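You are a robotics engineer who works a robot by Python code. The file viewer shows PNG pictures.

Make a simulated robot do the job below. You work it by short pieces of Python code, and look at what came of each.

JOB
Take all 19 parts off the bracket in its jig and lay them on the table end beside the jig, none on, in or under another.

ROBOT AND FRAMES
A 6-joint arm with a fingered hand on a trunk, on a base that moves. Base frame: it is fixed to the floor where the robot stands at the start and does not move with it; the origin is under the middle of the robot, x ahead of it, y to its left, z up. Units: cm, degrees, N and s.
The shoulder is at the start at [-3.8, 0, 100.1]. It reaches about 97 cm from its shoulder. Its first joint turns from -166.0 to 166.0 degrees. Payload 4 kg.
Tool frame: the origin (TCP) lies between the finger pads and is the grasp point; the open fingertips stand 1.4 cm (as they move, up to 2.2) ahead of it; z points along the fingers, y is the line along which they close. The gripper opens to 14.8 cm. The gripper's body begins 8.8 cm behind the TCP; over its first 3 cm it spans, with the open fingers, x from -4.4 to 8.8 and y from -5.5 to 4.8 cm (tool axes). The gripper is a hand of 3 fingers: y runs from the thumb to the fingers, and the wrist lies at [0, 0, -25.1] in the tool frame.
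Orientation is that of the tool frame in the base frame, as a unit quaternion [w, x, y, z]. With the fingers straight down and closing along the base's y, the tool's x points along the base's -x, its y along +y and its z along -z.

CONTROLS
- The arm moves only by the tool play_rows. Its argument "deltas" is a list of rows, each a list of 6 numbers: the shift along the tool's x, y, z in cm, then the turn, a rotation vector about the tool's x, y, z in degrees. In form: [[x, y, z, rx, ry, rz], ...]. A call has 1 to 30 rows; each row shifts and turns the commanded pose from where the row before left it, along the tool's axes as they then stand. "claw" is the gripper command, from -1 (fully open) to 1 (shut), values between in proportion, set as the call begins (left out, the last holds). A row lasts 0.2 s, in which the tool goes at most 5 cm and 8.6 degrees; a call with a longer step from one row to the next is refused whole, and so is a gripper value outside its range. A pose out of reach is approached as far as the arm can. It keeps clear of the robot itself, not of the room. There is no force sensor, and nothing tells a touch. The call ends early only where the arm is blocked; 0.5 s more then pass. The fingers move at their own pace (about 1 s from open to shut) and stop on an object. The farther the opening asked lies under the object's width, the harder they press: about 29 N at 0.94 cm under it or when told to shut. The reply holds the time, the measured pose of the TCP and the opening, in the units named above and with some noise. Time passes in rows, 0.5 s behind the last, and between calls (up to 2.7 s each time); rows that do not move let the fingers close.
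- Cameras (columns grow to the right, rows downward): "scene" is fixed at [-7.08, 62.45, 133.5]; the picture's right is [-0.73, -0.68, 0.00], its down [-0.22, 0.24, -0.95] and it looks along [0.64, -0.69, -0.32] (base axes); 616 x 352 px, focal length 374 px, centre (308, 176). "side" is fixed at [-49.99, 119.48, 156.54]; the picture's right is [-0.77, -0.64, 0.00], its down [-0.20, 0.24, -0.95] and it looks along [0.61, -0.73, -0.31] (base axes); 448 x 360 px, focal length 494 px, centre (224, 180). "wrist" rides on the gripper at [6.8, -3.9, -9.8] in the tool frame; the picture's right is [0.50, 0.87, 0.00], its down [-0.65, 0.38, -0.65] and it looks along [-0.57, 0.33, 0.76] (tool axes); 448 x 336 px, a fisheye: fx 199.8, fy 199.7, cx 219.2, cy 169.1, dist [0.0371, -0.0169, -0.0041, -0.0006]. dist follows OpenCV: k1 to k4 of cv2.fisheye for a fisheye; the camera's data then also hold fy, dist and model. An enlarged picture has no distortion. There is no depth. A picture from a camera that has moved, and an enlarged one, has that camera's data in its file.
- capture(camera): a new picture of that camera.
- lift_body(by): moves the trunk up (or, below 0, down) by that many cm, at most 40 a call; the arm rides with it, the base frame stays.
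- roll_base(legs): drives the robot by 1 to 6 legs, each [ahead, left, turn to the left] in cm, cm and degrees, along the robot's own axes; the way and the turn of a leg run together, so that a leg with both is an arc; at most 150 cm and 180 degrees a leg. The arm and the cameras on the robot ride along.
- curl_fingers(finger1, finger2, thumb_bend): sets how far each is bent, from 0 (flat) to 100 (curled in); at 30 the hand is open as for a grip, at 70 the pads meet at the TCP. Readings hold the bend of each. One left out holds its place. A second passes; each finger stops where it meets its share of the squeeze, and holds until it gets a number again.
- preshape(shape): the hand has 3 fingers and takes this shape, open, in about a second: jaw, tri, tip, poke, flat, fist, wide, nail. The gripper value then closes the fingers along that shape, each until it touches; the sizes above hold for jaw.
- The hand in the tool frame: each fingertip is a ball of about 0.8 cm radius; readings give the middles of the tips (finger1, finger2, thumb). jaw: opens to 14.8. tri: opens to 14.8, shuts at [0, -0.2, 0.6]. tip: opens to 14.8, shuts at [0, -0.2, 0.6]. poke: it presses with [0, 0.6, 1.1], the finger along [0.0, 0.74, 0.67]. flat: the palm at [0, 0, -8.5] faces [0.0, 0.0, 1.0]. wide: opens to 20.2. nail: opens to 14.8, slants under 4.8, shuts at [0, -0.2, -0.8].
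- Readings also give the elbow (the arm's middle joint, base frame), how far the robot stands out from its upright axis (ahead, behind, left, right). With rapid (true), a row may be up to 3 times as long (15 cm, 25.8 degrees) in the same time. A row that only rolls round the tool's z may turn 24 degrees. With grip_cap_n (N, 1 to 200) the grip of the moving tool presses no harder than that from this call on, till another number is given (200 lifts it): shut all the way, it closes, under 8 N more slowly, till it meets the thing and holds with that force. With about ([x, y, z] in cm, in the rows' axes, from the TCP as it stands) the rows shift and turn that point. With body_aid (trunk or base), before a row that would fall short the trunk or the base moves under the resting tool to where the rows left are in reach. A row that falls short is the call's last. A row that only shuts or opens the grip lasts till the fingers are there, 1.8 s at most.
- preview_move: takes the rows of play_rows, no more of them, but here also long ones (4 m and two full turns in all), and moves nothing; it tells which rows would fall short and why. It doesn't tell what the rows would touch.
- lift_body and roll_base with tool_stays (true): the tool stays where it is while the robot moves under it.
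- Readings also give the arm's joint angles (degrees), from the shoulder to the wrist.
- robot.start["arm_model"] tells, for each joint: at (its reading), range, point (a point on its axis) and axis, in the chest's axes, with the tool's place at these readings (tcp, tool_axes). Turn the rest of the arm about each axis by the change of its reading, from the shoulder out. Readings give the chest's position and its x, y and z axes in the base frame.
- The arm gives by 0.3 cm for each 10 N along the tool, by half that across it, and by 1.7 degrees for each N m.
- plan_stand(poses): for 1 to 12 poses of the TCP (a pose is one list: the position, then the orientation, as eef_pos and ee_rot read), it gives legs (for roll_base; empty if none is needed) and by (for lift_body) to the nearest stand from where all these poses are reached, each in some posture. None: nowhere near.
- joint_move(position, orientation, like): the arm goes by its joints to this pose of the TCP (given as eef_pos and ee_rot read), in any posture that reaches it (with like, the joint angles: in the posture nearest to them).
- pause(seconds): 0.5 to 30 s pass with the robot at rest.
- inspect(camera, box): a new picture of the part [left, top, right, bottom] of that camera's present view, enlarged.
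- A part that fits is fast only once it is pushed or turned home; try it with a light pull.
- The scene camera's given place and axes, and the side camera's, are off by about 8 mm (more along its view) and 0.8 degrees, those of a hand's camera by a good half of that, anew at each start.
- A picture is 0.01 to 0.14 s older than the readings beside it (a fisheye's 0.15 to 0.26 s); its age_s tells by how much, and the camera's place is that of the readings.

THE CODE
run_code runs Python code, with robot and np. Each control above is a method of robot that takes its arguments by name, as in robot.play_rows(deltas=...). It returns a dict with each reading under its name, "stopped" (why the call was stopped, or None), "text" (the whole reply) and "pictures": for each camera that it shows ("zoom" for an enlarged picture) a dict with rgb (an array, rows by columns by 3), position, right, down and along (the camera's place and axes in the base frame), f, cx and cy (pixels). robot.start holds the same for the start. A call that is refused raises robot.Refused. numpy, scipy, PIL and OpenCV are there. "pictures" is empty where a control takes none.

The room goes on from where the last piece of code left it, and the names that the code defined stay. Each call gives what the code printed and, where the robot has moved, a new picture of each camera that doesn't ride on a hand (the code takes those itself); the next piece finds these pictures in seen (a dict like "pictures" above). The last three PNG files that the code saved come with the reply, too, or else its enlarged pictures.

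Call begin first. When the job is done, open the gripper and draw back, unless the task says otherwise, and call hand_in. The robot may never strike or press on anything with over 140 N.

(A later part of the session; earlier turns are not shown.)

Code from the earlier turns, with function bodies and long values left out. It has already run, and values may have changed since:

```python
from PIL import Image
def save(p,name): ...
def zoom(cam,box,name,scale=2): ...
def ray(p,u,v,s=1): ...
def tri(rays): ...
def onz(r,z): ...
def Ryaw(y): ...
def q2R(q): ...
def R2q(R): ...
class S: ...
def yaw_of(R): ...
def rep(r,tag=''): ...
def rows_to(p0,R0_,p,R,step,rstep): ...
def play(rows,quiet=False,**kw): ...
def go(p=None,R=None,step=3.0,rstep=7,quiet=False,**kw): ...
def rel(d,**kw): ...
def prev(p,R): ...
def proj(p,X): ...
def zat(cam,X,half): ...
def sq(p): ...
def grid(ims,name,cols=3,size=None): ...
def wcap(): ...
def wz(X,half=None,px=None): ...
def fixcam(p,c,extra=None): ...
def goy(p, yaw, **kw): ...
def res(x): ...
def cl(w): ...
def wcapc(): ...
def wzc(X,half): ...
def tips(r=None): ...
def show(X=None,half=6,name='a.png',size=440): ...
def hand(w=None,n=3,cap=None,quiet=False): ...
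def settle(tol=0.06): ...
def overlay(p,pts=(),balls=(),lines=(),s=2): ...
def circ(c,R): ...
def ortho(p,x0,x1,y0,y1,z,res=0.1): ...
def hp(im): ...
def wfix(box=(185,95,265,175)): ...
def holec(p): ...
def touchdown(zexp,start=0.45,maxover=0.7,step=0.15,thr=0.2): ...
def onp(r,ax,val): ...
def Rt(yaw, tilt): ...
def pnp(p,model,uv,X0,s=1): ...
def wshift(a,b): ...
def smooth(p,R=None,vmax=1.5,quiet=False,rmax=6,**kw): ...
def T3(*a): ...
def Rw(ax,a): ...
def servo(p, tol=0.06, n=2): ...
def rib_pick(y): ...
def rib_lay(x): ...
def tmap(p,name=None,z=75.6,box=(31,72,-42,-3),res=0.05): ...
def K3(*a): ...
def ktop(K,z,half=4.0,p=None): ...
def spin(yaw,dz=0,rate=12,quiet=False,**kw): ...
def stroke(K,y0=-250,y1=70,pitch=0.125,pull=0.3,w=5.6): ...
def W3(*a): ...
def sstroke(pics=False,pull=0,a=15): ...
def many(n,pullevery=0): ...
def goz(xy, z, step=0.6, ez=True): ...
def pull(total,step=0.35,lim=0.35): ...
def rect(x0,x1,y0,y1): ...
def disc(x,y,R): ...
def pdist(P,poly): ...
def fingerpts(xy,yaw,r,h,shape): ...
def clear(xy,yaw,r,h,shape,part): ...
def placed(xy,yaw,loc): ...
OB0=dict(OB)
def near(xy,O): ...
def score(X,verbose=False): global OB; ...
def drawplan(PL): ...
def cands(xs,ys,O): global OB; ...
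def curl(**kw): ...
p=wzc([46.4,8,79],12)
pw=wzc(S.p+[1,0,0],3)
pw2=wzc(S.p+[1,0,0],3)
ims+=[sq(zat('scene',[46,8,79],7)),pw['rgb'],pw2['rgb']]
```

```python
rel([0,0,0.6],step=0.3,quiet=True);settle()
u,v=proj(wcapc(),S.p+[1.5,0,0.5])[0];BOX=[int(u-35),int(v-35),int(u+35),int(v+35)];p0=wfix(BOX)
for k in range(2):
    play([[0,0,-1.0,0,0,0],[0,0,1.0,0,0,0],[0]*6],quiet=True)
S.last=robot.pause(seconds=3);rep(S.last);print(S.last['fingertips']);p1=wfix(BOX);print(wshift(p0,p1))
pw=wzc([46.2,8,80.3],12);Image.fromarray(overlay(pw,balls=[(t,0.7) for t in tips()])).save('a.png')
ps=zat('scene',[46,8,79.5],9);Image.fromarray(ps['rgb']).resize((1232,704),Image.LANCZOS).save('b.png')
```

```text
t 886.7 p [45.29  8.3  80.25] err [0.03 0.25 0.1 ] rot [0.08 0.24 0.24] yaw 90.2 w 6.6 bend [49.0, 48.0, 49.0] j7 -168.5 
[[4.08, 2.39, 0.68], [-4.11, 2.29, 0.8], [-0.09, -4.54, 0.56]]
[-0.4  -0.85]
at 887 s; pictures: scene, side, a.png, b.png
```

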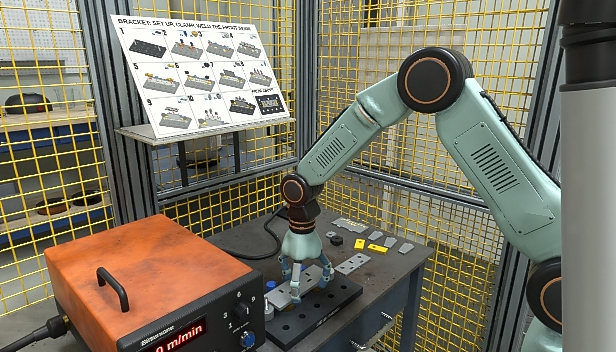

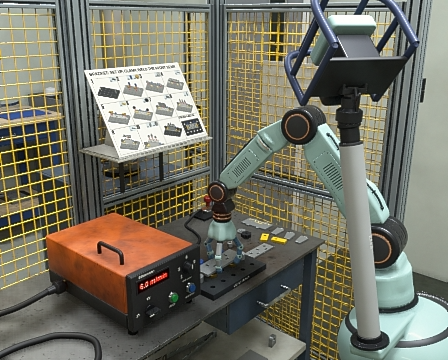

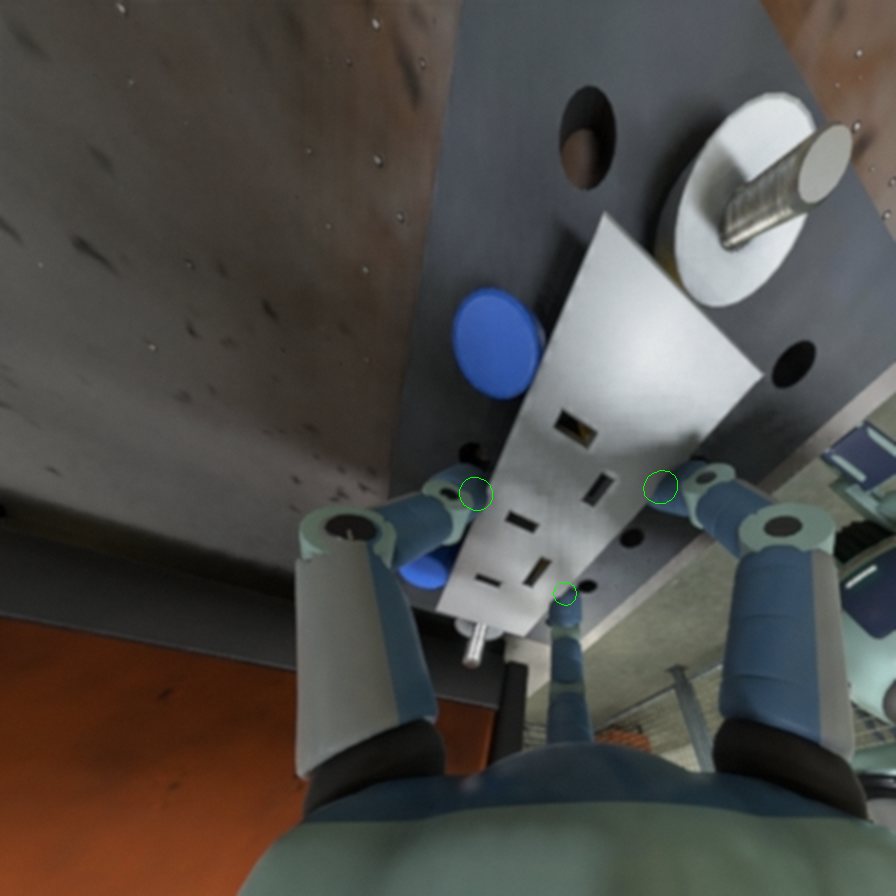

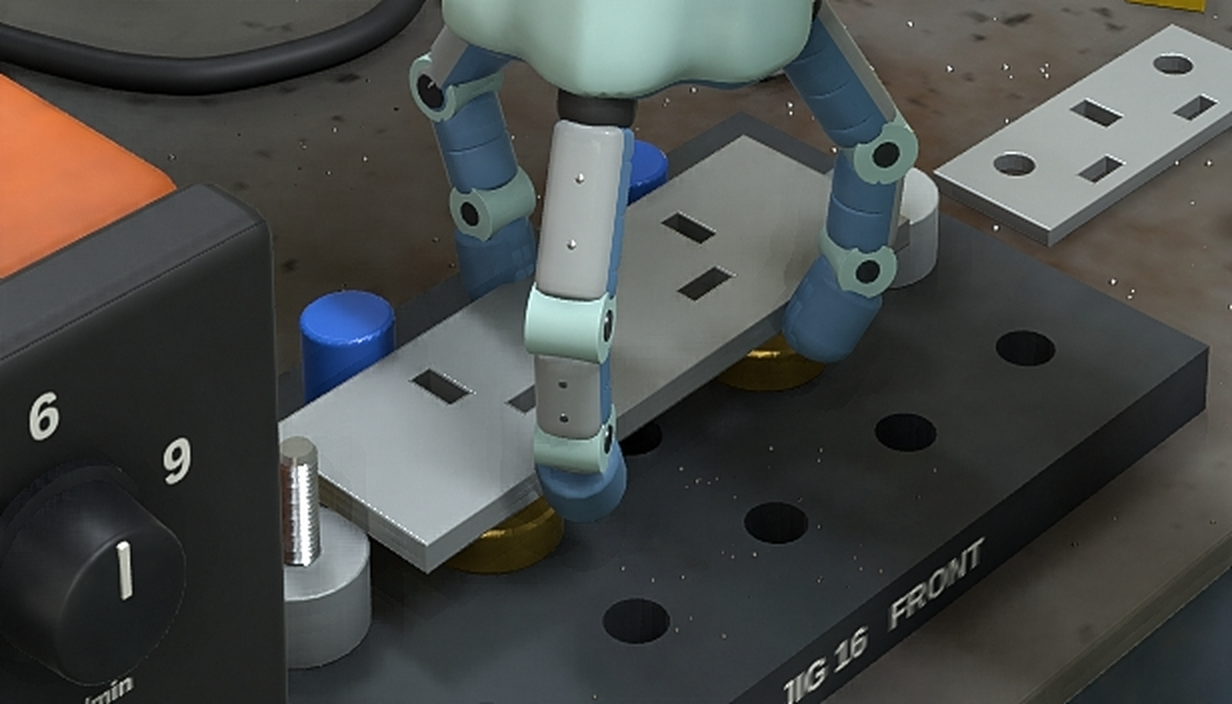

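```python
x,er=pnp(pw,[[3,-8.7,0],[-3,-8.7,0],[-3,8.7,0],[3,8.7,0]],[(605,212),(764,376),(525,636),(436,611)],[46.3,8,80.5],2);print(x,er,x[:3]-S.last['eef_pos'])
smooth(S.p+[-0.3,0,4.2],vmax=1.0,quiet=True);print(S.last['fingertips'])
smooth([41.5,2,84.3],Ryaw(60),vmax=1.2,rmax=4,quiet=True)
smooth([40.5,-16,84.0],Ryaw(0),vmax=1.5,rmax=5,quiet=True);print(S.last['fingertips'])
smooth([40.0,-17,80.0],vmax=1.0,quiet=True)
smooth([39.75,-17,79.5],Ryaw(-90),vmax=1,rmax=5);S.yaw=-90;print(S.last['fingertips'])
smooth([39.75,-17,77.5],vmax=0.8,quiet=True);settle();rep(S.last)
show([39,-17,76.5],half=11)
```

```text
[46.45  8.4  80.41 -2.2  -1.38 -0.39] 0.3091503220921368 [1.16 0.1  0.16]
[[3.95, 2.43, 0.74], [-4.25, 2.3, 0.68], [0.03, -4.68, 0.6]]
[[3.95, 2.43, 0.74], [-4.25, 2.3, 0.68], [0.03, -4.68, 0.6]]
 t 902.7 p [ 39.88 -16.9   79.82] err [0.13 0.1  0.32] rot [-0.16 -0.16  0.57] yaw -89.4 w 6.58 bend [49.0, 49.0, 49.0] j7 -27.5 
[[3.95, 2.43, 0.74], [-4.25, 2.3, 0.68], [0.03, -4.68, 0.6]]
 t 904.2 p [ 39.94 -17.02  77.69] err [ 0.19 -0.02  0.19] rot [-0.08 -0.08  0.57] yaw -89.4 w 6.58 bend [49.0, 49.0, 49.0] j7 -27.8
at 904 s; pictures: scene, side, a.png
```

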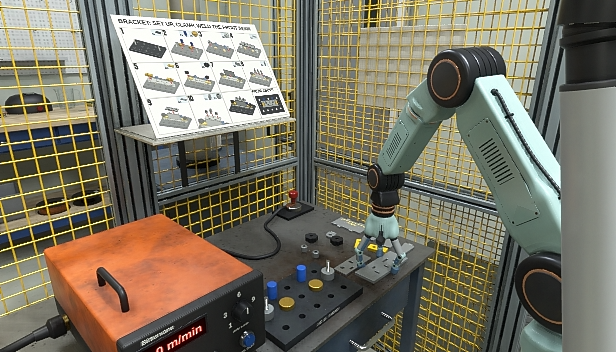

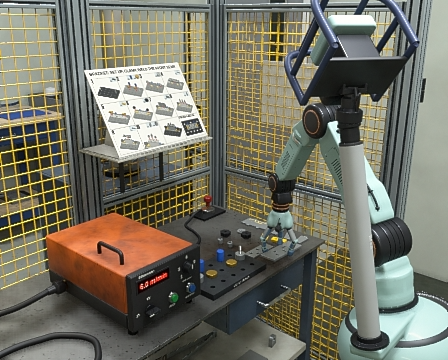

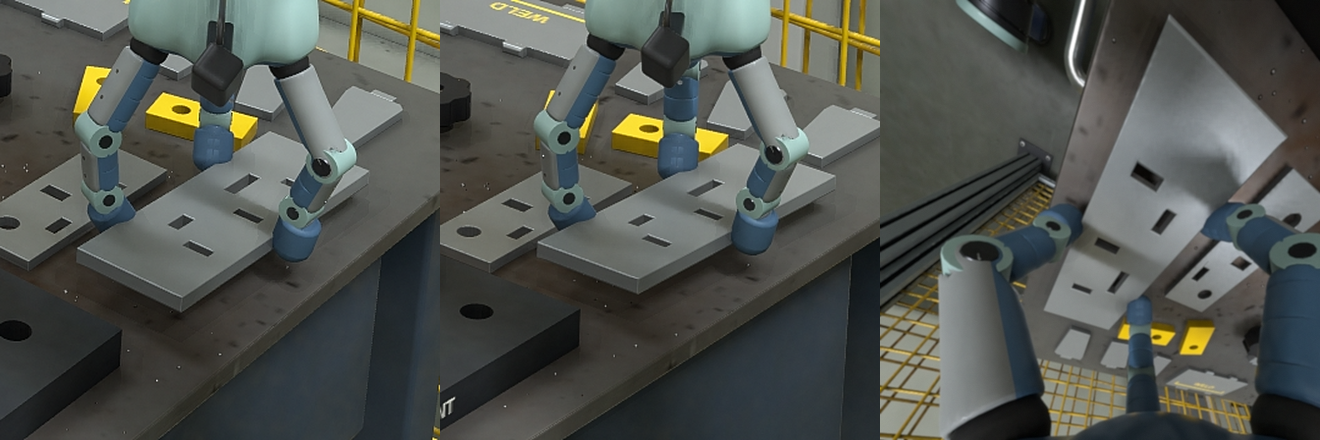

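```python
hit=touchdown(76.5,start=0.45,maxover=0.45)
rel([0,0,0.08],quiet=True)
ims=[sq(zat('scene',[39,-17,76],9))]
curl(thumb_bend=47);ims.append(sq(zat('scene',[39,-17,76],9)))
curl(finger1=44,finger2=44,thumb_bend=44);ims.append(sq(zat('scene',[39,-17,76],9)))
grid(ims,'a.png')
```

```text
touch True [(76.95, 77.16), (76.8, 76.98), (76.65, 76.8), (76.5, 76.69), (76.35, 76.65), (76.2, 76.54)] [[4.01, 2.27, 0.75], [-4.07, 2.18, 0.66], [0.03, -4.68, 0.6]]
 t 911.0 p [ 39.97 -16.97  76.62] err [0.22 0.03 0.18] rot [ 0.08 -0.08  0.16] yaw -89.8 w 7.02 bend [49.0, 49.0, 47.0] j7 -28.0 
[[4.13, 2.32, 0.67], [-4.07, 2.44, 0.6], [0.04, -5.12, 0.64]] [[42.28, -12.83, 75.96], [42.42, -21.03, 76.02], [34.85, -16.94, 75.97]]
 t 911.9 p [ 39.95 -16.97  76.61] err [0.2  0.03 0.17] rot [ 0.08 -0.08  0.16] yaw -89.8 w 8.14 bend [44.0, 43.0, 44.0] j7 -28.0 
[[4.99, 2.82, 0.6], [-4.98, 2.92, 0.61], [-0.04, -5.52, 0.62]] [[42.76, -11.97, 76.02], [42.88, -21.94, 76.0], [34.43, -17.02, 75.98]]
at 912 s; pictures: scene, side, a.png
```

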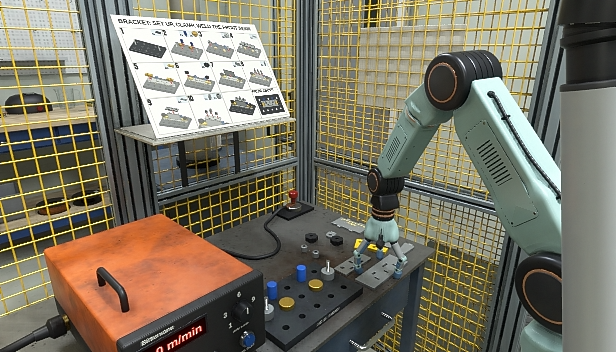

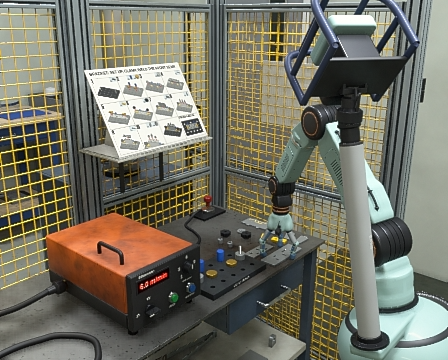

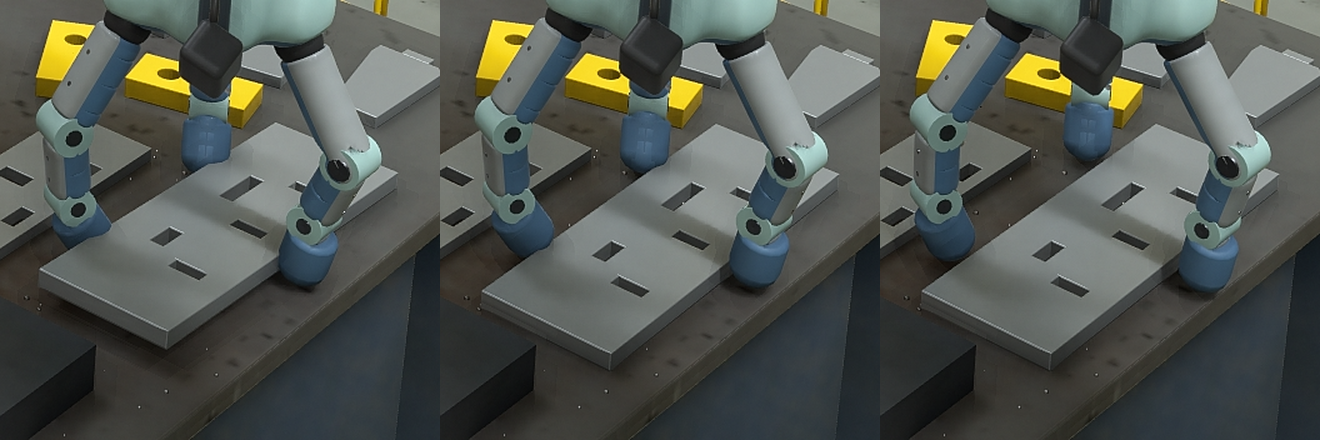

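```python
rel([0,0,4],step=0.8,quiet=True)
smooth([46,-16,96],Ryaw(-30),vmax=3,quiet=True,claw=-1);S.yaw=-30;S.last=robot.pause(seconds=0.6)
tmap(wzc([48,-20,75],24),'b.png')
goy([48,8,90],-30,quiet=True);S.last=robot.pause(seconds=0.6);p=wzc([46.4,8,79],13);JP=p
Image.fromarray(np.vstack([ortho(p,40,54,-6,22,78.4,0.025)[0],ortho(p,40,54,-6,22,80.55,0.025)[0]])).save('a.png')
ps=zat('scene',[47,8,78.5],9);Image.fromarray(ps['rgb']).resize((1232,704),Image.LANCZOS).save('c.png')
```

```text
at 920 s; pictures: scene, side, b.png, a.png, c.png
```

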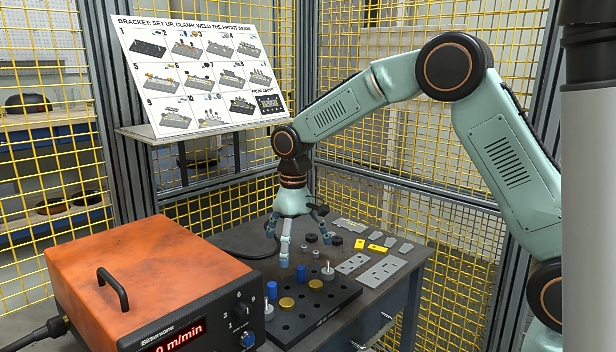

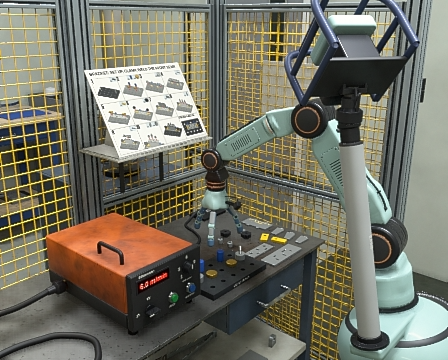

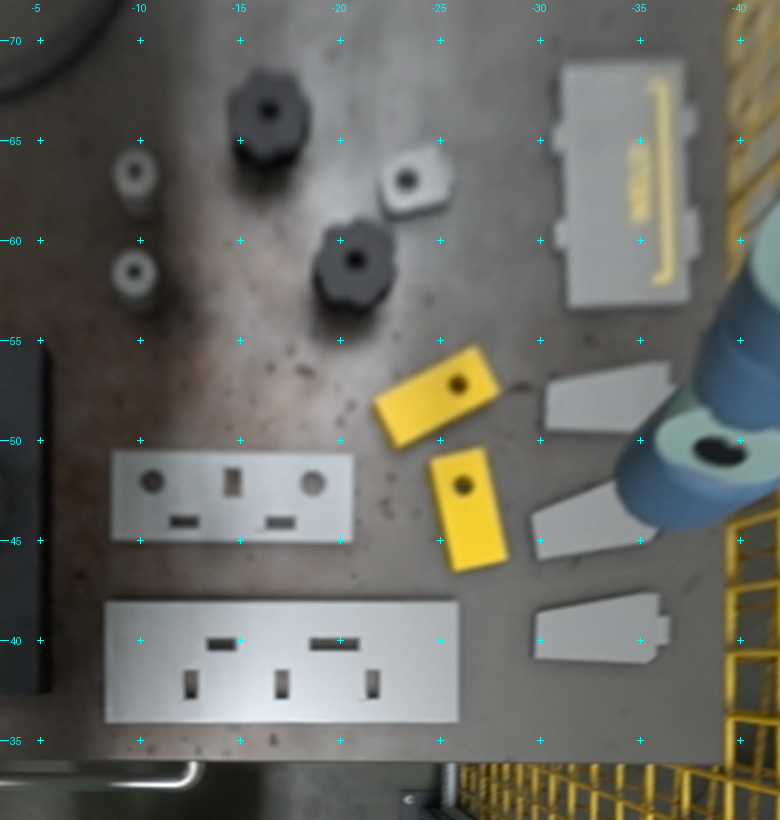

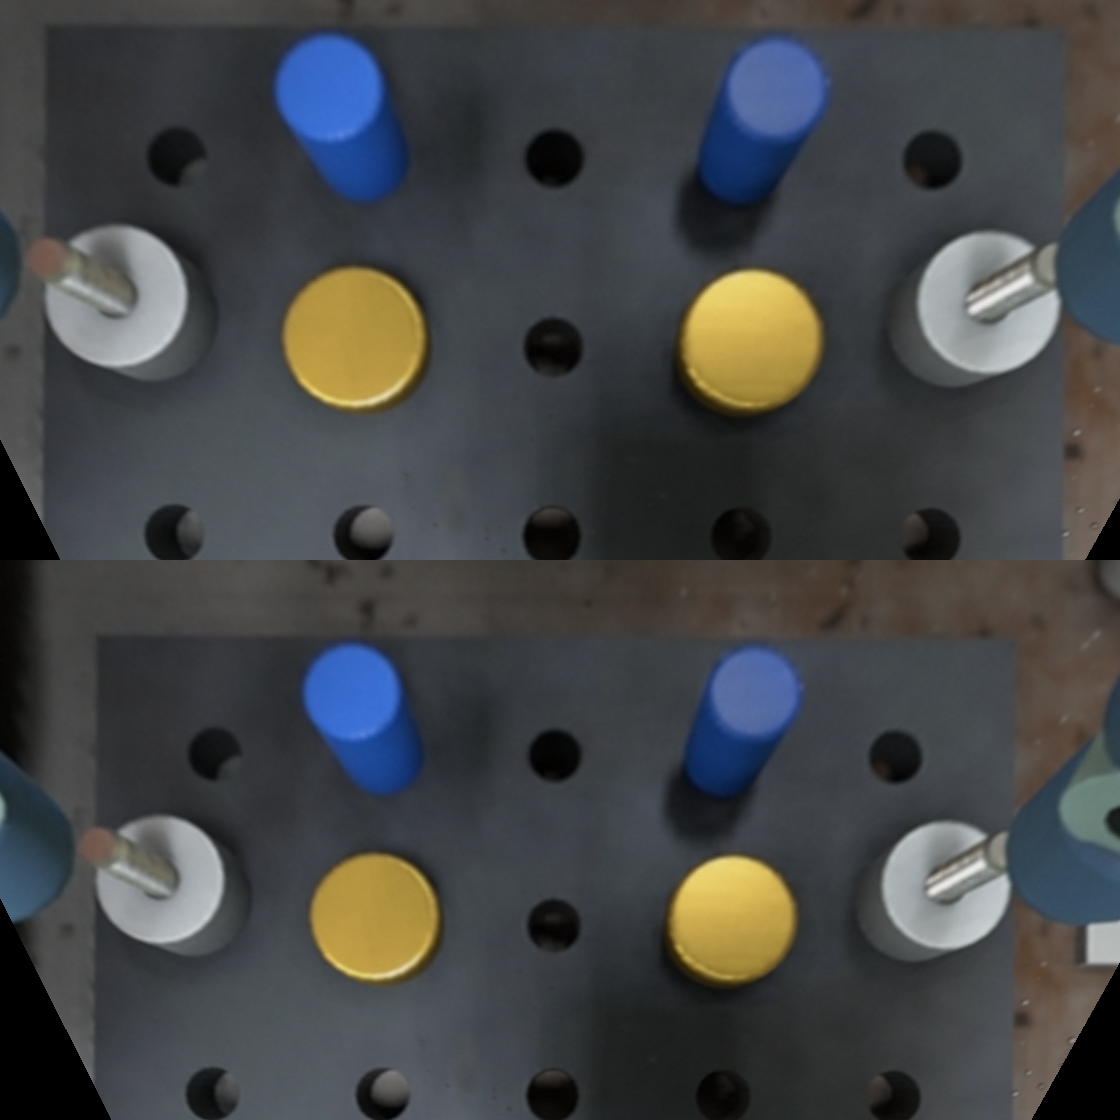

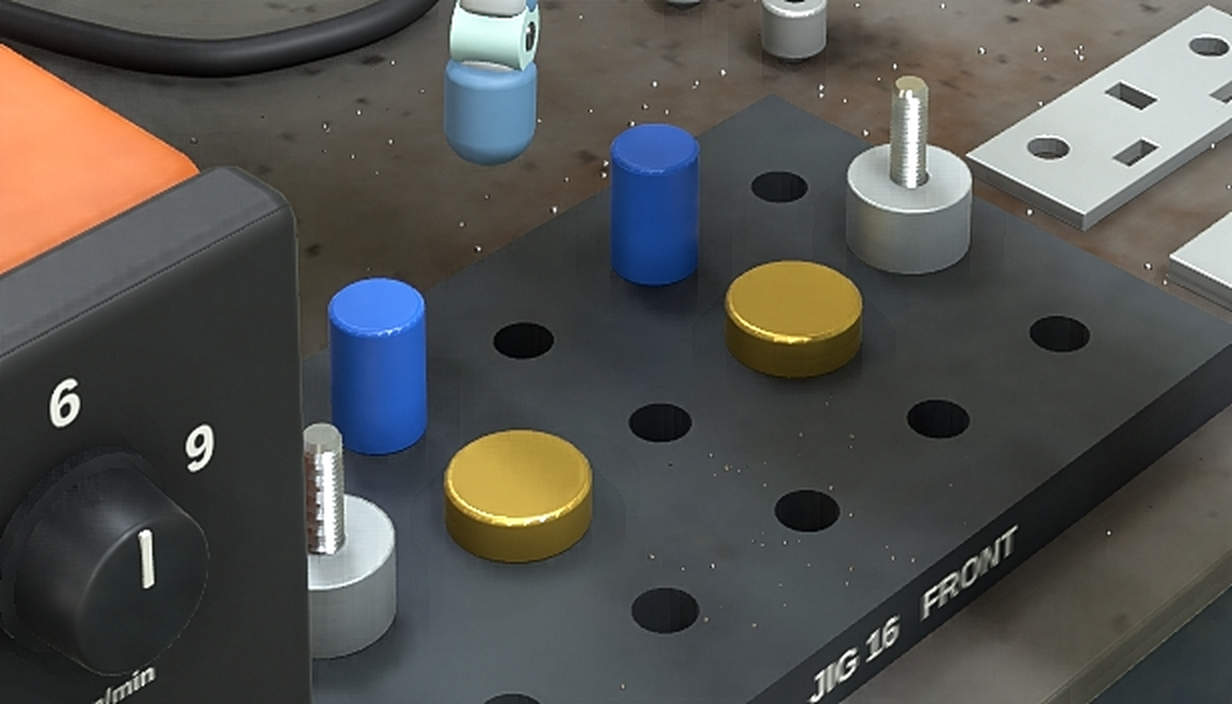

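```python
OB0['base']=(rect(35.9,41.9,-25.8,-8.3),.8)
OB0['lug']=(np.array([[61.2,-22.6],[62,-21.9],[63.3,-21.9],[64.1,-23],[64.6,-24.7],[63.8,-25.5],[61.7,-25.4]]),.8)
it4=[('spR',1.7,2.05,2.9,1.1,(58,-26.6)),('rR',1.8,2.8,3.0,2.1,(58.9,-14.5)),('rL',1.8,2.8,3.0,2.1,(52.8,-11.3)),('spL',1.7,2.05,2.9,1.1,(52.8,-17.2))]
O=dict(OB0);PL={}
for n,R_,H,r,h,(x0,y0) in it4:
    out=[]
    for dx in (-.4,0,.4):
        for dy in (-.4,0,.4):
            OB=near(np.array([x0,y0]),O)
            for yaw in range(-90,30,10):
                b,g=clear((x0+dx,y0+dy),yaw,r,h,'jaw',disc(x0+dx,y0+dy,R_));out.append((min(b[0]+0.8,g[0]),x0+dx,y0+dy,yaw,b,g))
    o=max(out);print(n,o);PL[n]=o[1:4];O[n]=(disc(o[1],o[2],R_),H)
for p in ([66.2,-20.9,79.7],[66.8,-21.2,79.7],[67.2,-11.3,79.7],[66.8,-11.3,83],[66.2,-20.9,83]):
    print(p,prev(p,-30).split('fingertips')[0][:110].strip())
```

```text
spR (1.22, 57.6, -27.0, -30, (0.42, 'web'), (1.55, 's1'))
rR (1.7000000000000002, 58.5, -14.9, -80, (0.9, 'b1'), (1.77, 'k2'))
rL (1.4500000000000002, 52.8, -10.9, 20, (0.65, 'top'), (1.6, 'b2'))
spL (1.0, 52.4, -17.2, -30, (0.2, 'rR'), (1.4, 'top'))
[66.2, -20.9, 79.7] would fall short: row 2 (row 2: the arm is stretched; short by 1.4 cm and 0.0 degrees; the last pose is in rea
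[66.8, -21.2, 79.7] would fall short: row 2 (row 2: the arm is stretched; short by 2.3 cm and 0.0 degrees; the last pose is in rea
[67.2, -11.3, 79.7] every row is in reach
[66.8, -11.3, 83] every row is in reach
[66.2, -20.9, 83] would fall short: row 2 (row 2: the arm is stretched; short by 1.8 cm and 0.0 degrees; the last pose is in rea
at 920 s; pictures: scene, side
```

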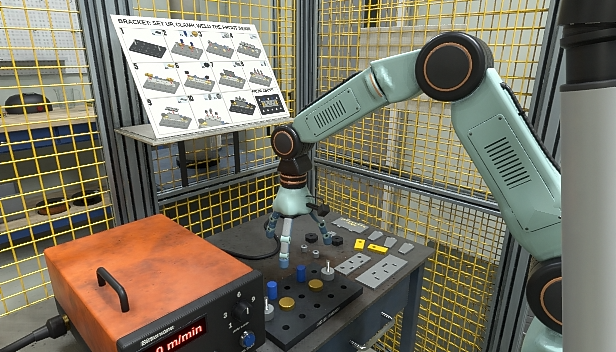

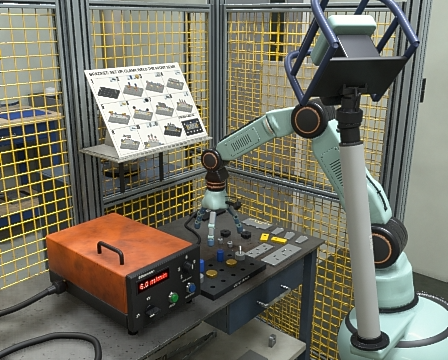

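```python
it4=[('spR',1.7,2.05,2.9,1.1,(52.8,-17.0)),('rR',1.8,2.8,3.0,2.1,(58.9,-14.7)),('rL',1.8,2.8,3.0,2.1,(52.8,-11.0)),('spL',1.7,2.05,2.9,1.1,(58,-26.6))]
O=dict(OB0);PL={}
for n,R_,H,r,h,(x0,y0) in it4:
    out=[]
    for dx in (-.3,0,.3):
        for dy in (-.3,0,.3):
            OB=near(np.array([x0,y0]),O)
            for yaw in range(-90,30,5):
                b,g=clear((x0+dx,y0+dy),yaw,r,h,'jaw',disc(x0+dx,y0+dy,R_));out.append((min(b[0]+0.7,g[0]),x0+dx,y0+dy,yaw,b,g))
    o=max(out);print(n,o);PL[n]=o[1:4];O[n]=(disc(o[1],o[2],R_),H)
def pickround(xy,z,yaw,w,cap,lift):
    smooth([*xy,86],Ryaw(yaw),vmax=3,quiet=True,claw=cl(w));S.yaw=yaw
    smooth([*xy,z+2.5],vmax=1.5,quiet=True)
    goz(xy,z);a=wzc(S.p,5)['rgb']
    hand(None,n=5,cap=cap);S.zg=S.last['eef_pos'][2];b=wzc(S.p,5)['rgb']
    ok=pull(lift)
    grid([a,b,wzc(S.p,5)['rgb'],sq(zat('scene',S.p-[0,0,1.5],5))],'a.png',cols=2);return ok
pickround([46.35,-2.44],78.85,0,4.8,15,5.4)
```

```text
spR (1.5299999999999998, 52.8, -16.7, -25, (0.83, 's1'), (1.8, 'top'))
rR (1.2, 59.199999999999996, -15.0, 20, (0.5, 'b1'), (1.81, 'k2'))
rL (1.48, 52.8, -10.7, -60, (0.78, 'jig'), (1.56, 'b2'))
spL (1.18, 57.7, -26.900000000000002, -30, (0.48, 'web'), (1.63, 's1'))
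want [46.35, -2.44, 78.85] at [46.42, -2.64, 78.97]
 t 928.4 p [46.42 -2.64 78.96] err [ 0.13 -0.04  0.27] rot [0.23 0.11 0.11] yaw 0.1 w 2.75 bend [62.0, 62.0, 63.0] j7 -94.1 
tips tool [[2.0, 1.16, 0.62], [-1.9, 1.1, 0.54], [0.0, -2.09, 0.52]]
tips world [[44.42, -1.48, 78.35], [48.32, -1.53, 78.42], [46.42, -4.73, 78.43]]
pull [0.22, 0.15, 0.15, 0.16, 0.18, 0.04, 0.33, 0.1, 0.1, 0.13, 0.16, 0.2, 0.03, 0.26, 0.22, 0.32] [[1.96, 1.22, 0.55], [-1.84, 1.03, 0.49], [0.0, -2.09, 0.52]]
at 938 s; pictures: scene, side, a.png
```

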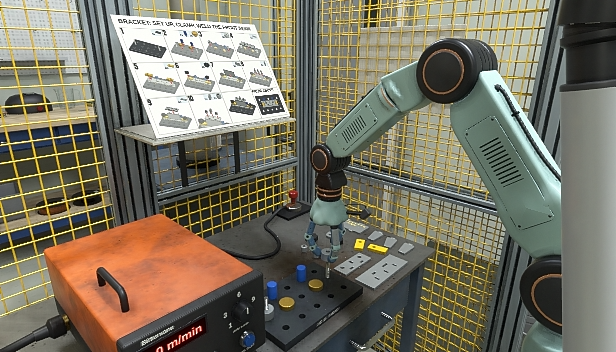

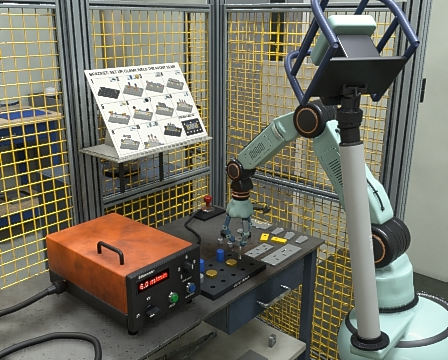

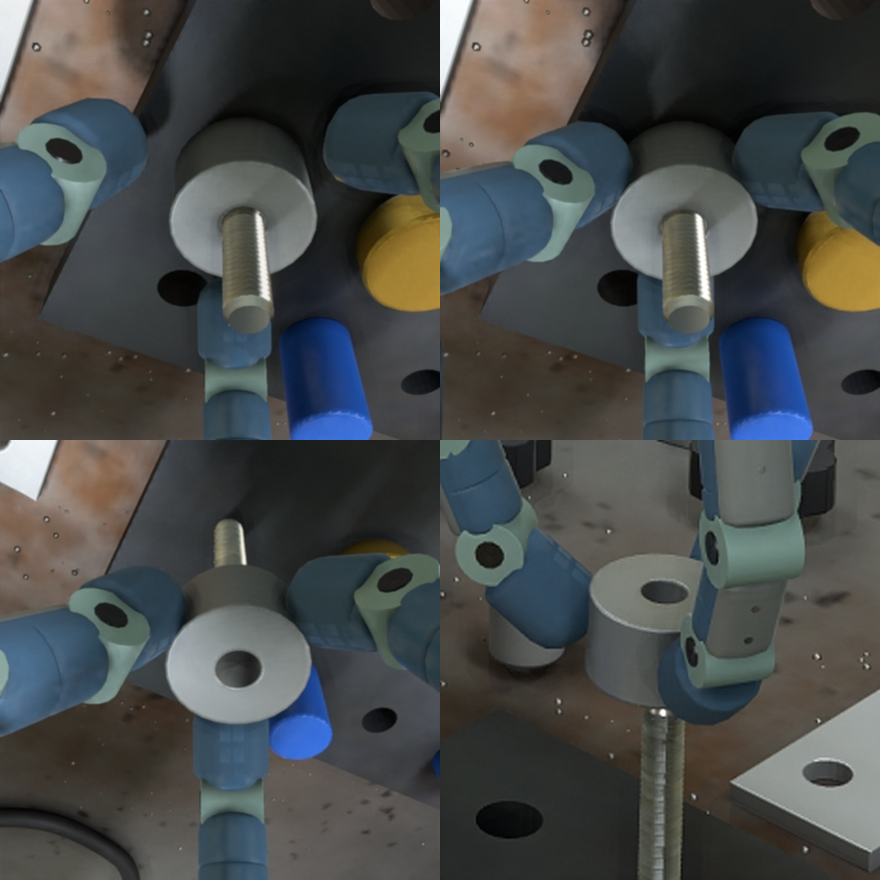

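```python
def putround(x,y,yaw,zexp,w,R=None,start=0.5,maxover=0.6,zc=85,release=True):
    R=Ryaw(yaw) if R is None else R
    if S.p[2]<zc+1: smooth([S.p[0],S.p[1],zc+1],quiet=True)
    smooth([x,y,zc],R,vmax=2.5,quiet=True);S.yaw=yaw
    smooth([x,y,zexp+2],vmax=1.5,quiet=True);r=settle();e=np.array(r['eef_pos'])-S.p
    go(S.p-[e[0]*.8,e[1]*.8,0],quiet=True);print(r['fingertips'])
    hit=touchdown(zexp,start=start,maxover=maxover)
    if hit and release: letgo(x,y,w)
    return hit
def letgo(x,y,w,up=4):
    a=sq(zat('scene',[x,y,77],7))
    hand(w,n=4,quiet=True);rel([0,0,up],step=0.8,quiet=True);settle()
    grid([a,sq(zat('scene',[x,y,77],7)),wzc([x,y,76],8)['rgb']],'b.png')
if putround(*PL['spR'],76.98,4.2):
    smooth(S.p+[0,0,5],quiet=True)
    smooth([45.6,3.08,86],Ryaw(5),vmax=3,quiet=True,claw=cl(4.9));S.yaw=5
    smooth([45.6,3.08,80.5],vmax=1.5,quiet=True);r=settle();e=np.array(r['eef_pos'])-S.p
    go(S.p-[e[0]*.8,e[1]*.8,0],quiet=True)
    touchdown(78.42,start=0.45,maxover=0.45);rel([0,0,0.05],quiet=True)
    a=wzc(S.p,5)['rgb'];hand(None,n=5,cap=12);b=wzc(S.p,5)['rgb'];S.zg=S.last['eef_pos'][2]
    pull(0.7)
    pw=wzc(S.p,3);S.last=robot.pause(seconds=2);print(S.last['fingertips']);pw2=wzc(S.p,3);print(wshift(pw,pw2))
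    grid([a,b,wzc(S.p,5)['rgb'],sq(zat('scene',S.p-[0,0,1.5],4))],'a.png',cols=2)
```

```text
[[2.0, 1.04, 0.59], [-1.84, 1.03, 0.49], [0.0, -2.09, 0.52]]
touch True [(77.48, 77.65), (77.33, 77.56), (77.18, 77.31), (77.03, 77.15), (76.88, 77.07), (76.73, 76.98), (76.58, 76.8), (76.43, 76.75)] [[1.98, 0.95, 0.54], [-1.85, 1.16, 0.48], [0.0, -2.05, 0.51]]
touch True [(78.87, 79.4), (78.72, 79.36)] [[2.81, 1.68, 0.56], [-2.84, 1.64, 0.45], [-0.07, -3.2, 0.62]]
 t 969.2 p [45.23  3.09 79.61] err [-0.11  0.11  0.38] rot [-0.    0.11  0.39] yaw 5.4 w 2.02 bend [64.0, 63.0, 65.0] j7 -91.1 
tips tool [[1.58, 0.82, 0.59], [-1.79, 0.97, 0.46], [-0.05, -1.49, 0.58]]
tips world [[43.58, 3.76, 79.02], [46.92, 4.22, 79.15], [45.42, 1.61, 79.03]]
pull [0.19, 0.25] [[1.65, 1.0, 0.58], [-1.79, 0.97, 0.46], [-0.05, -1.49, 0.58]]
[[1.65, 1.0, 0.58], [-1.79, 0.97, 0.46], [-0.05, -1.49, 0.58]]
[-1.81  0.63]
at 973 s; pictures: scene, side, b.png, a.png
```

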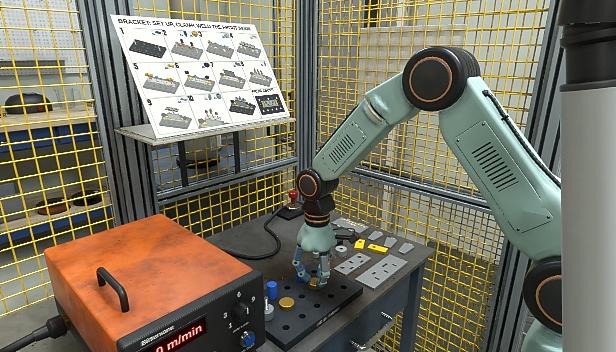

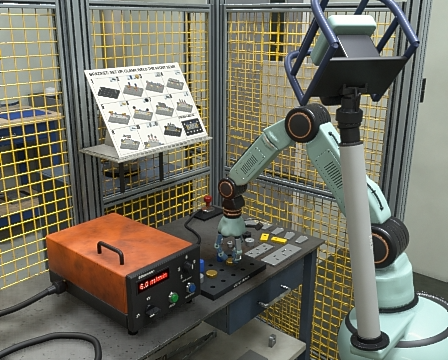

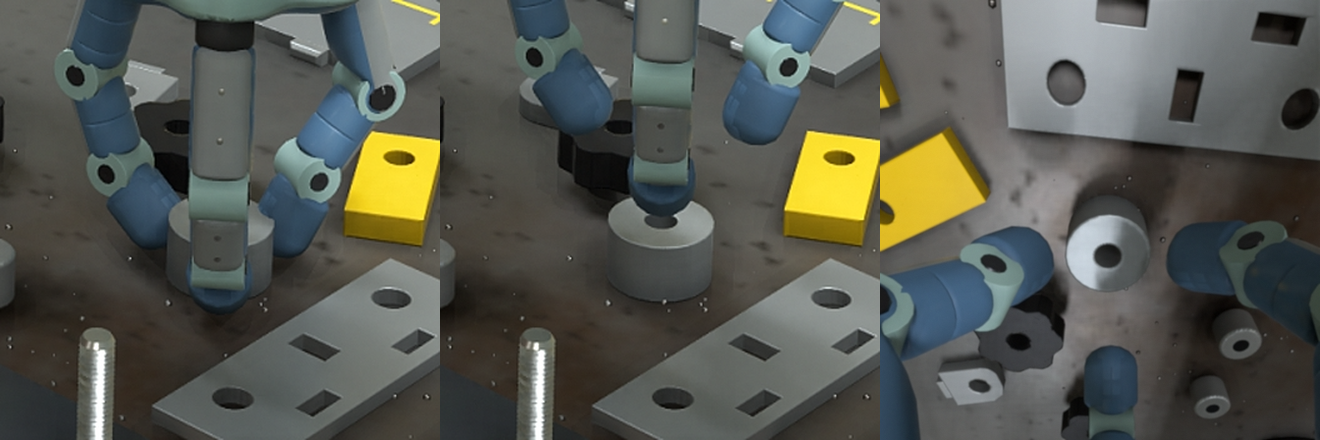

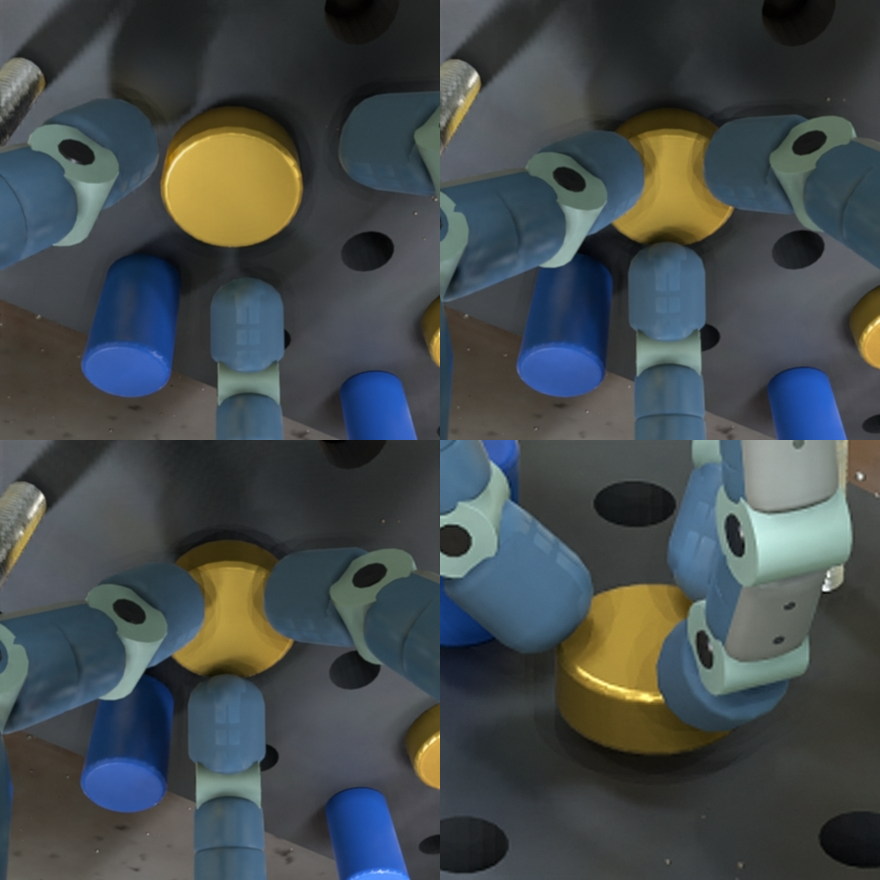

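```python
rel([0,0,-0.65],step=0.2,quiet=True);settle();hand(3.9,n=4,quiet=True)
rel([0,0,5],step=1,quiet=True)
JIG={'stR':(disc(46.35,-2.44,.5),6.9),'stL':(disc(46.37,18.57,.5),6.9),'spL':(disc(46.37,18.57,1.7),4.05),'pR':(disc(50.63,3.06,1.2),5.45),'pL':(disc(50.66,13.08,1.2),5.45),'wall':(rect(39,80,23.6,40),19)}
OB=JIG
for n,xy in (('rR',(45.6,3.08)),('rL',(45.63,13.07))):
    print(n,sorted([(clear(xy,y,3.25,2.7,'jaw',disc(*xy,1.8))[0],y) for y in range(-90,30,5)],reverse=True)[:3])
def deeppick(xy,yaw,w,cap):
    smooth([*xy,86],Ryaw(yaw),vmax=3,quiet=True,claw=cl(w));S.yaw=yaw
    smooth([*xy,80.5],vmax=1.5,quiet=True);r=settle();e=np.array(r['eef_pos'])-S.p
    go(S.p-[e[0]*.8,e[1]*.8,0],quiet=True)
    touchdown(78.42,start=0.45,maxover=0.45);rel([0,0,0.03],quiet=True)
    if S.last['eef_pos'][2]>78.65: print('too high');show();return False
    a=wzc(S.p,5)['rgb'];hand(None,n=5,cap=cap);b=wzc(S.p,5)['rgb'];S.zg=S.last['eef_pos'][2]
    pull(0.7)
    pw=wzc(S.p,3);S.last=robot.pause(seconds=2);print(S.last['fingertips']);pw2=wzc(S.p,3);print(wshift(pw,pw2))
    grid([a,b,wzc(S.p,5)['rgb'],sq(zat('scene',S.p-[0,0,1.5],4))],'a.png',cols=2);return True
deeppick((45.6,3.08),-72,4.9,12)
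```

```text
rR [((1.53, 'stR'), -80), ((1.4, 'pR'), -75), ((1.11, 'stR'), -85)]
rL [((1.08, 'pL'), 10), ((0.75, 'pL'), 5), ((0.73, 'spL'), 15)]
touch True [(78.87, 79.1), (78.72, 79.0), (78.57, 78.74), (78.42, 78.66), (78.27, 78.62)] [[2.76, 1.62, 0.6], [-2.78, 1.65, 0.59], [0.03, -3.3, 0.65]]
too high
at 990 s; pictures: scene, side, a.png
```

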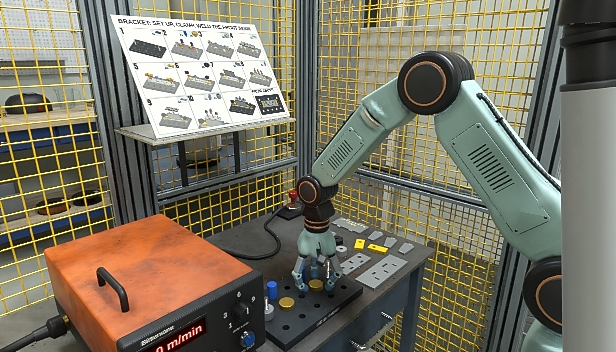

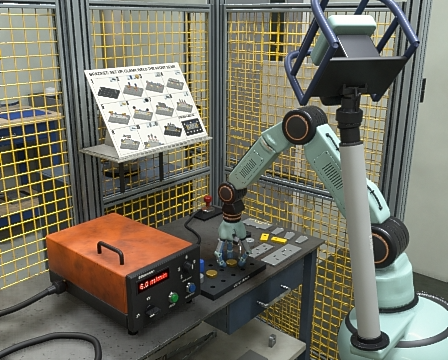

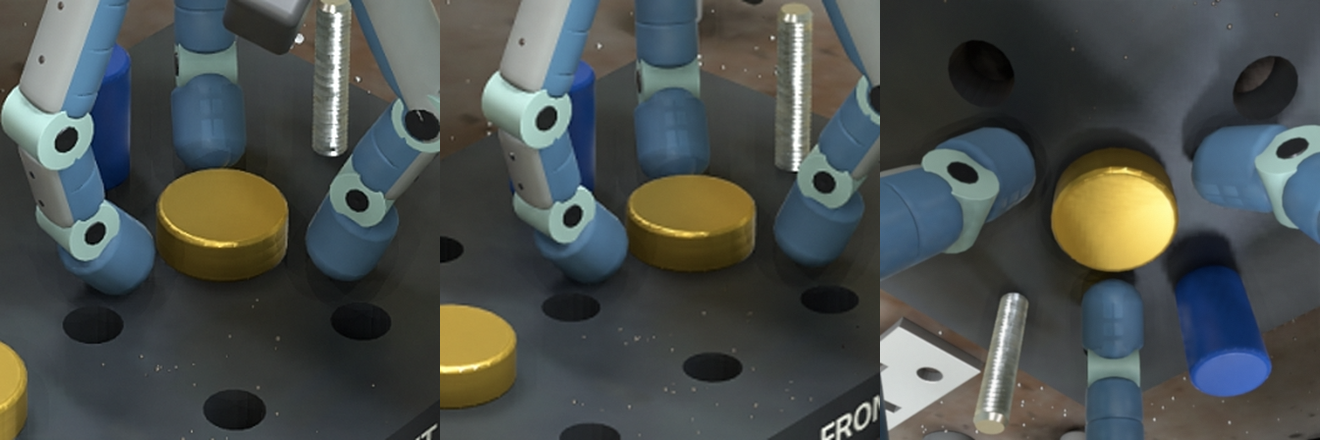

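```python
for i in range(3):
    rel([0,0,-0.13],quiet=True);settle();rep(S.last)
    if S.last['eef_pos'][2]-S.p[2]>0.38: break
def closecheck(cap):
    a=wzc(S.p,5)['rgb'];hand(None,n=5,cap=cap);b=wzc(S.p,5)['rgb'];S.zg=S.last['eef_pos'][2]
    pull(1.0)
    pw=wzc(S.p,3);S.last=robot.pause(seconds=2);print(S.last['fingertips']);pw2=wzc(S.p,3);print(wshift(pw,pw2))
    grid([a,b,wzc(S.p,5)['rgb'],sq(zat('scene',S.p-[0,0,1.5],4))],'a.png',cols=2)
go([S.p[0],S.p[1],S.last['eef_pos'][2]-0.25],quiet=True)
closecheck(12)
```

```text
t 991.3 p [45.49  2.96 78.44] err [-0.04  0.02  0.1 ] rot [-0.16 -0.03  0.39] yaw -71.6 w 5.02 bend [57.0, 57.0, 56.0] j7 -13.7 
 t 992.2 p [45.5   2.95 78.41] err [-0.03  0.01  0.2 ] rot [-0.07 -0.09  0.39] yaw -71.6 w 5.06 bend [57.0, 57.0, 56.0] j7 -13.7 
 t 993.5 p [45.66  3.05 78.55] err [0.13 0.11 0.47] rot [ 0.03 -0.16  0.14] yaw -71.9 w 4.98 bend [57.0, 57.0, 56.0] j7 -13.6 
 t 995.9 p [45.64  3.03 78.44] err [0.11 0.09 0.14] rot [ 0.09 -0.07  0.23] yaw -71.8 w 3.27 bend [62.0, 63.0, 61.0] j7 -13.9 
tips tool [[2.06, 1.23, 0.65], [-1.97, 1.14, 0.56], [-0.01, -2.35, 0.61]]
tips world [[46.16, 5.37, 77.79], [47.34, 1.52, 77.88], [43.41, 2.29, 77.83]]
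pull [0.17, 0.19, 0.14] [[2.06, 1.23, 0.65], [-1.87, 1.14, 0.62], [0.06, -2.44, 0.54]]
[[2.06, 1.23, 0.65], [-1.87, 1.14, 0.62], [0.06, -2.44, 0.54]]
[0.5 0.4]
at 1000 s; pictures: scene, side, a.png
```

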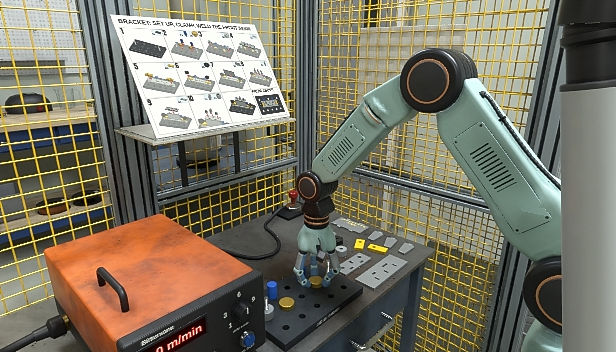

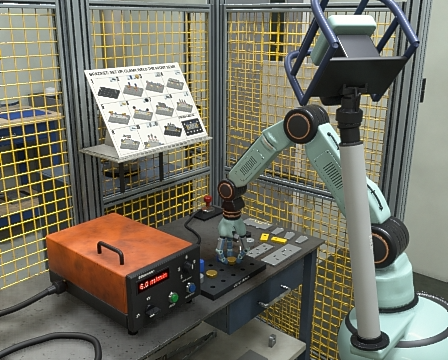

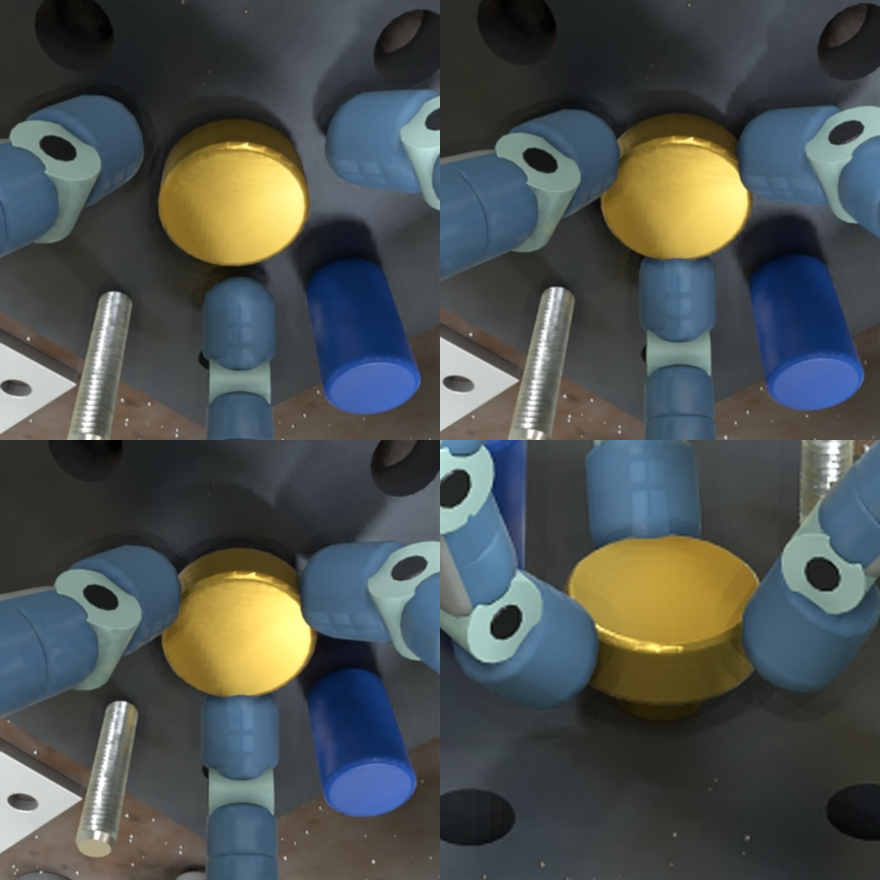

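```python
pull(2.0);smooth(S.p+[0,0,1.5],quiet=True);settle();rep(S.last)
ps=zat('scene',S.p-[0,0,1.2],3);Image.fromarray(ps['rgb']).resize((1232,704),Image.LANCZOS).save('a.png')
```

```text
pull [0.21, 0.26, 0.17, -0.01, 0.24, 0.04] [[2.0, 1.26, 0.65], [-1.88, 1.21, 0.62], [0.01, -2.32, 0.6]]
 t 1004.6 p [45.64  2.98 83.17] err [0.11 0.04 0.22] rot [-0.07 -0.09  0.23] yaw -71.8 w 3.09 bend [62.0, 62.0, 61.0] j7 -13.8
at 1005 s; pictures: scene, side, a.png
```

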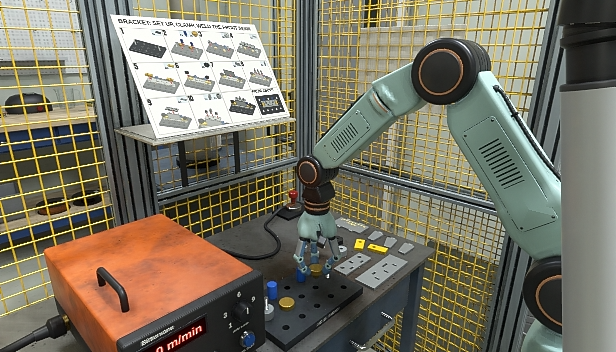

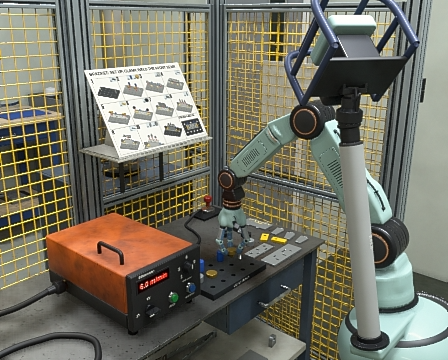

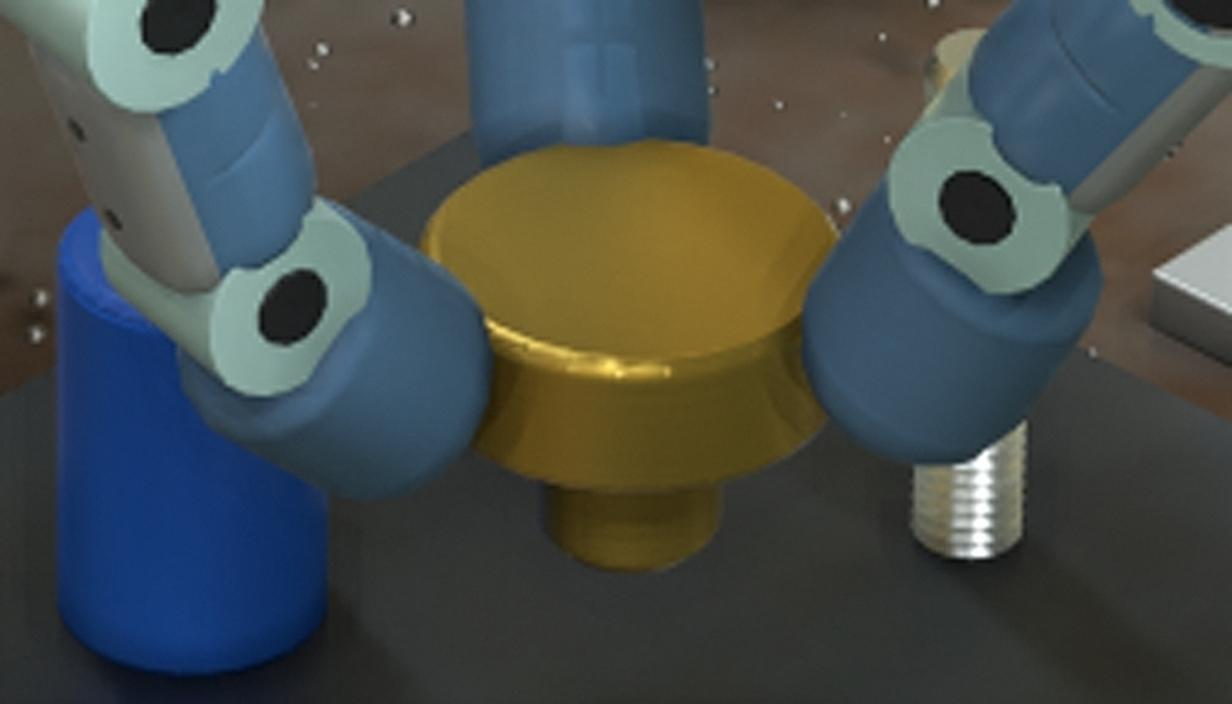

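```python
putround(59.0,-15.0,20,78.1,4.6,start=0.55,maxover=0.7,zc=86)
```

```text
[[2.0, 1.26, 0.65], [-1.88, 1.21, 0.62], [0.04, -2.39, 0.62]]
touch True [(78.65, 78.82), (78.5, 78.82), (78.35, 78.46), (78.2, 78.51), (78.05, 78.31), (77.9, 78.18), (77.75, 78.16)] [[2.0, 1.17, 0.59], [-1.88, 1.21, 0.62], [0.04, -2.39, 0.62]]
at 1025 s; pictures: scene, side, b.png
```

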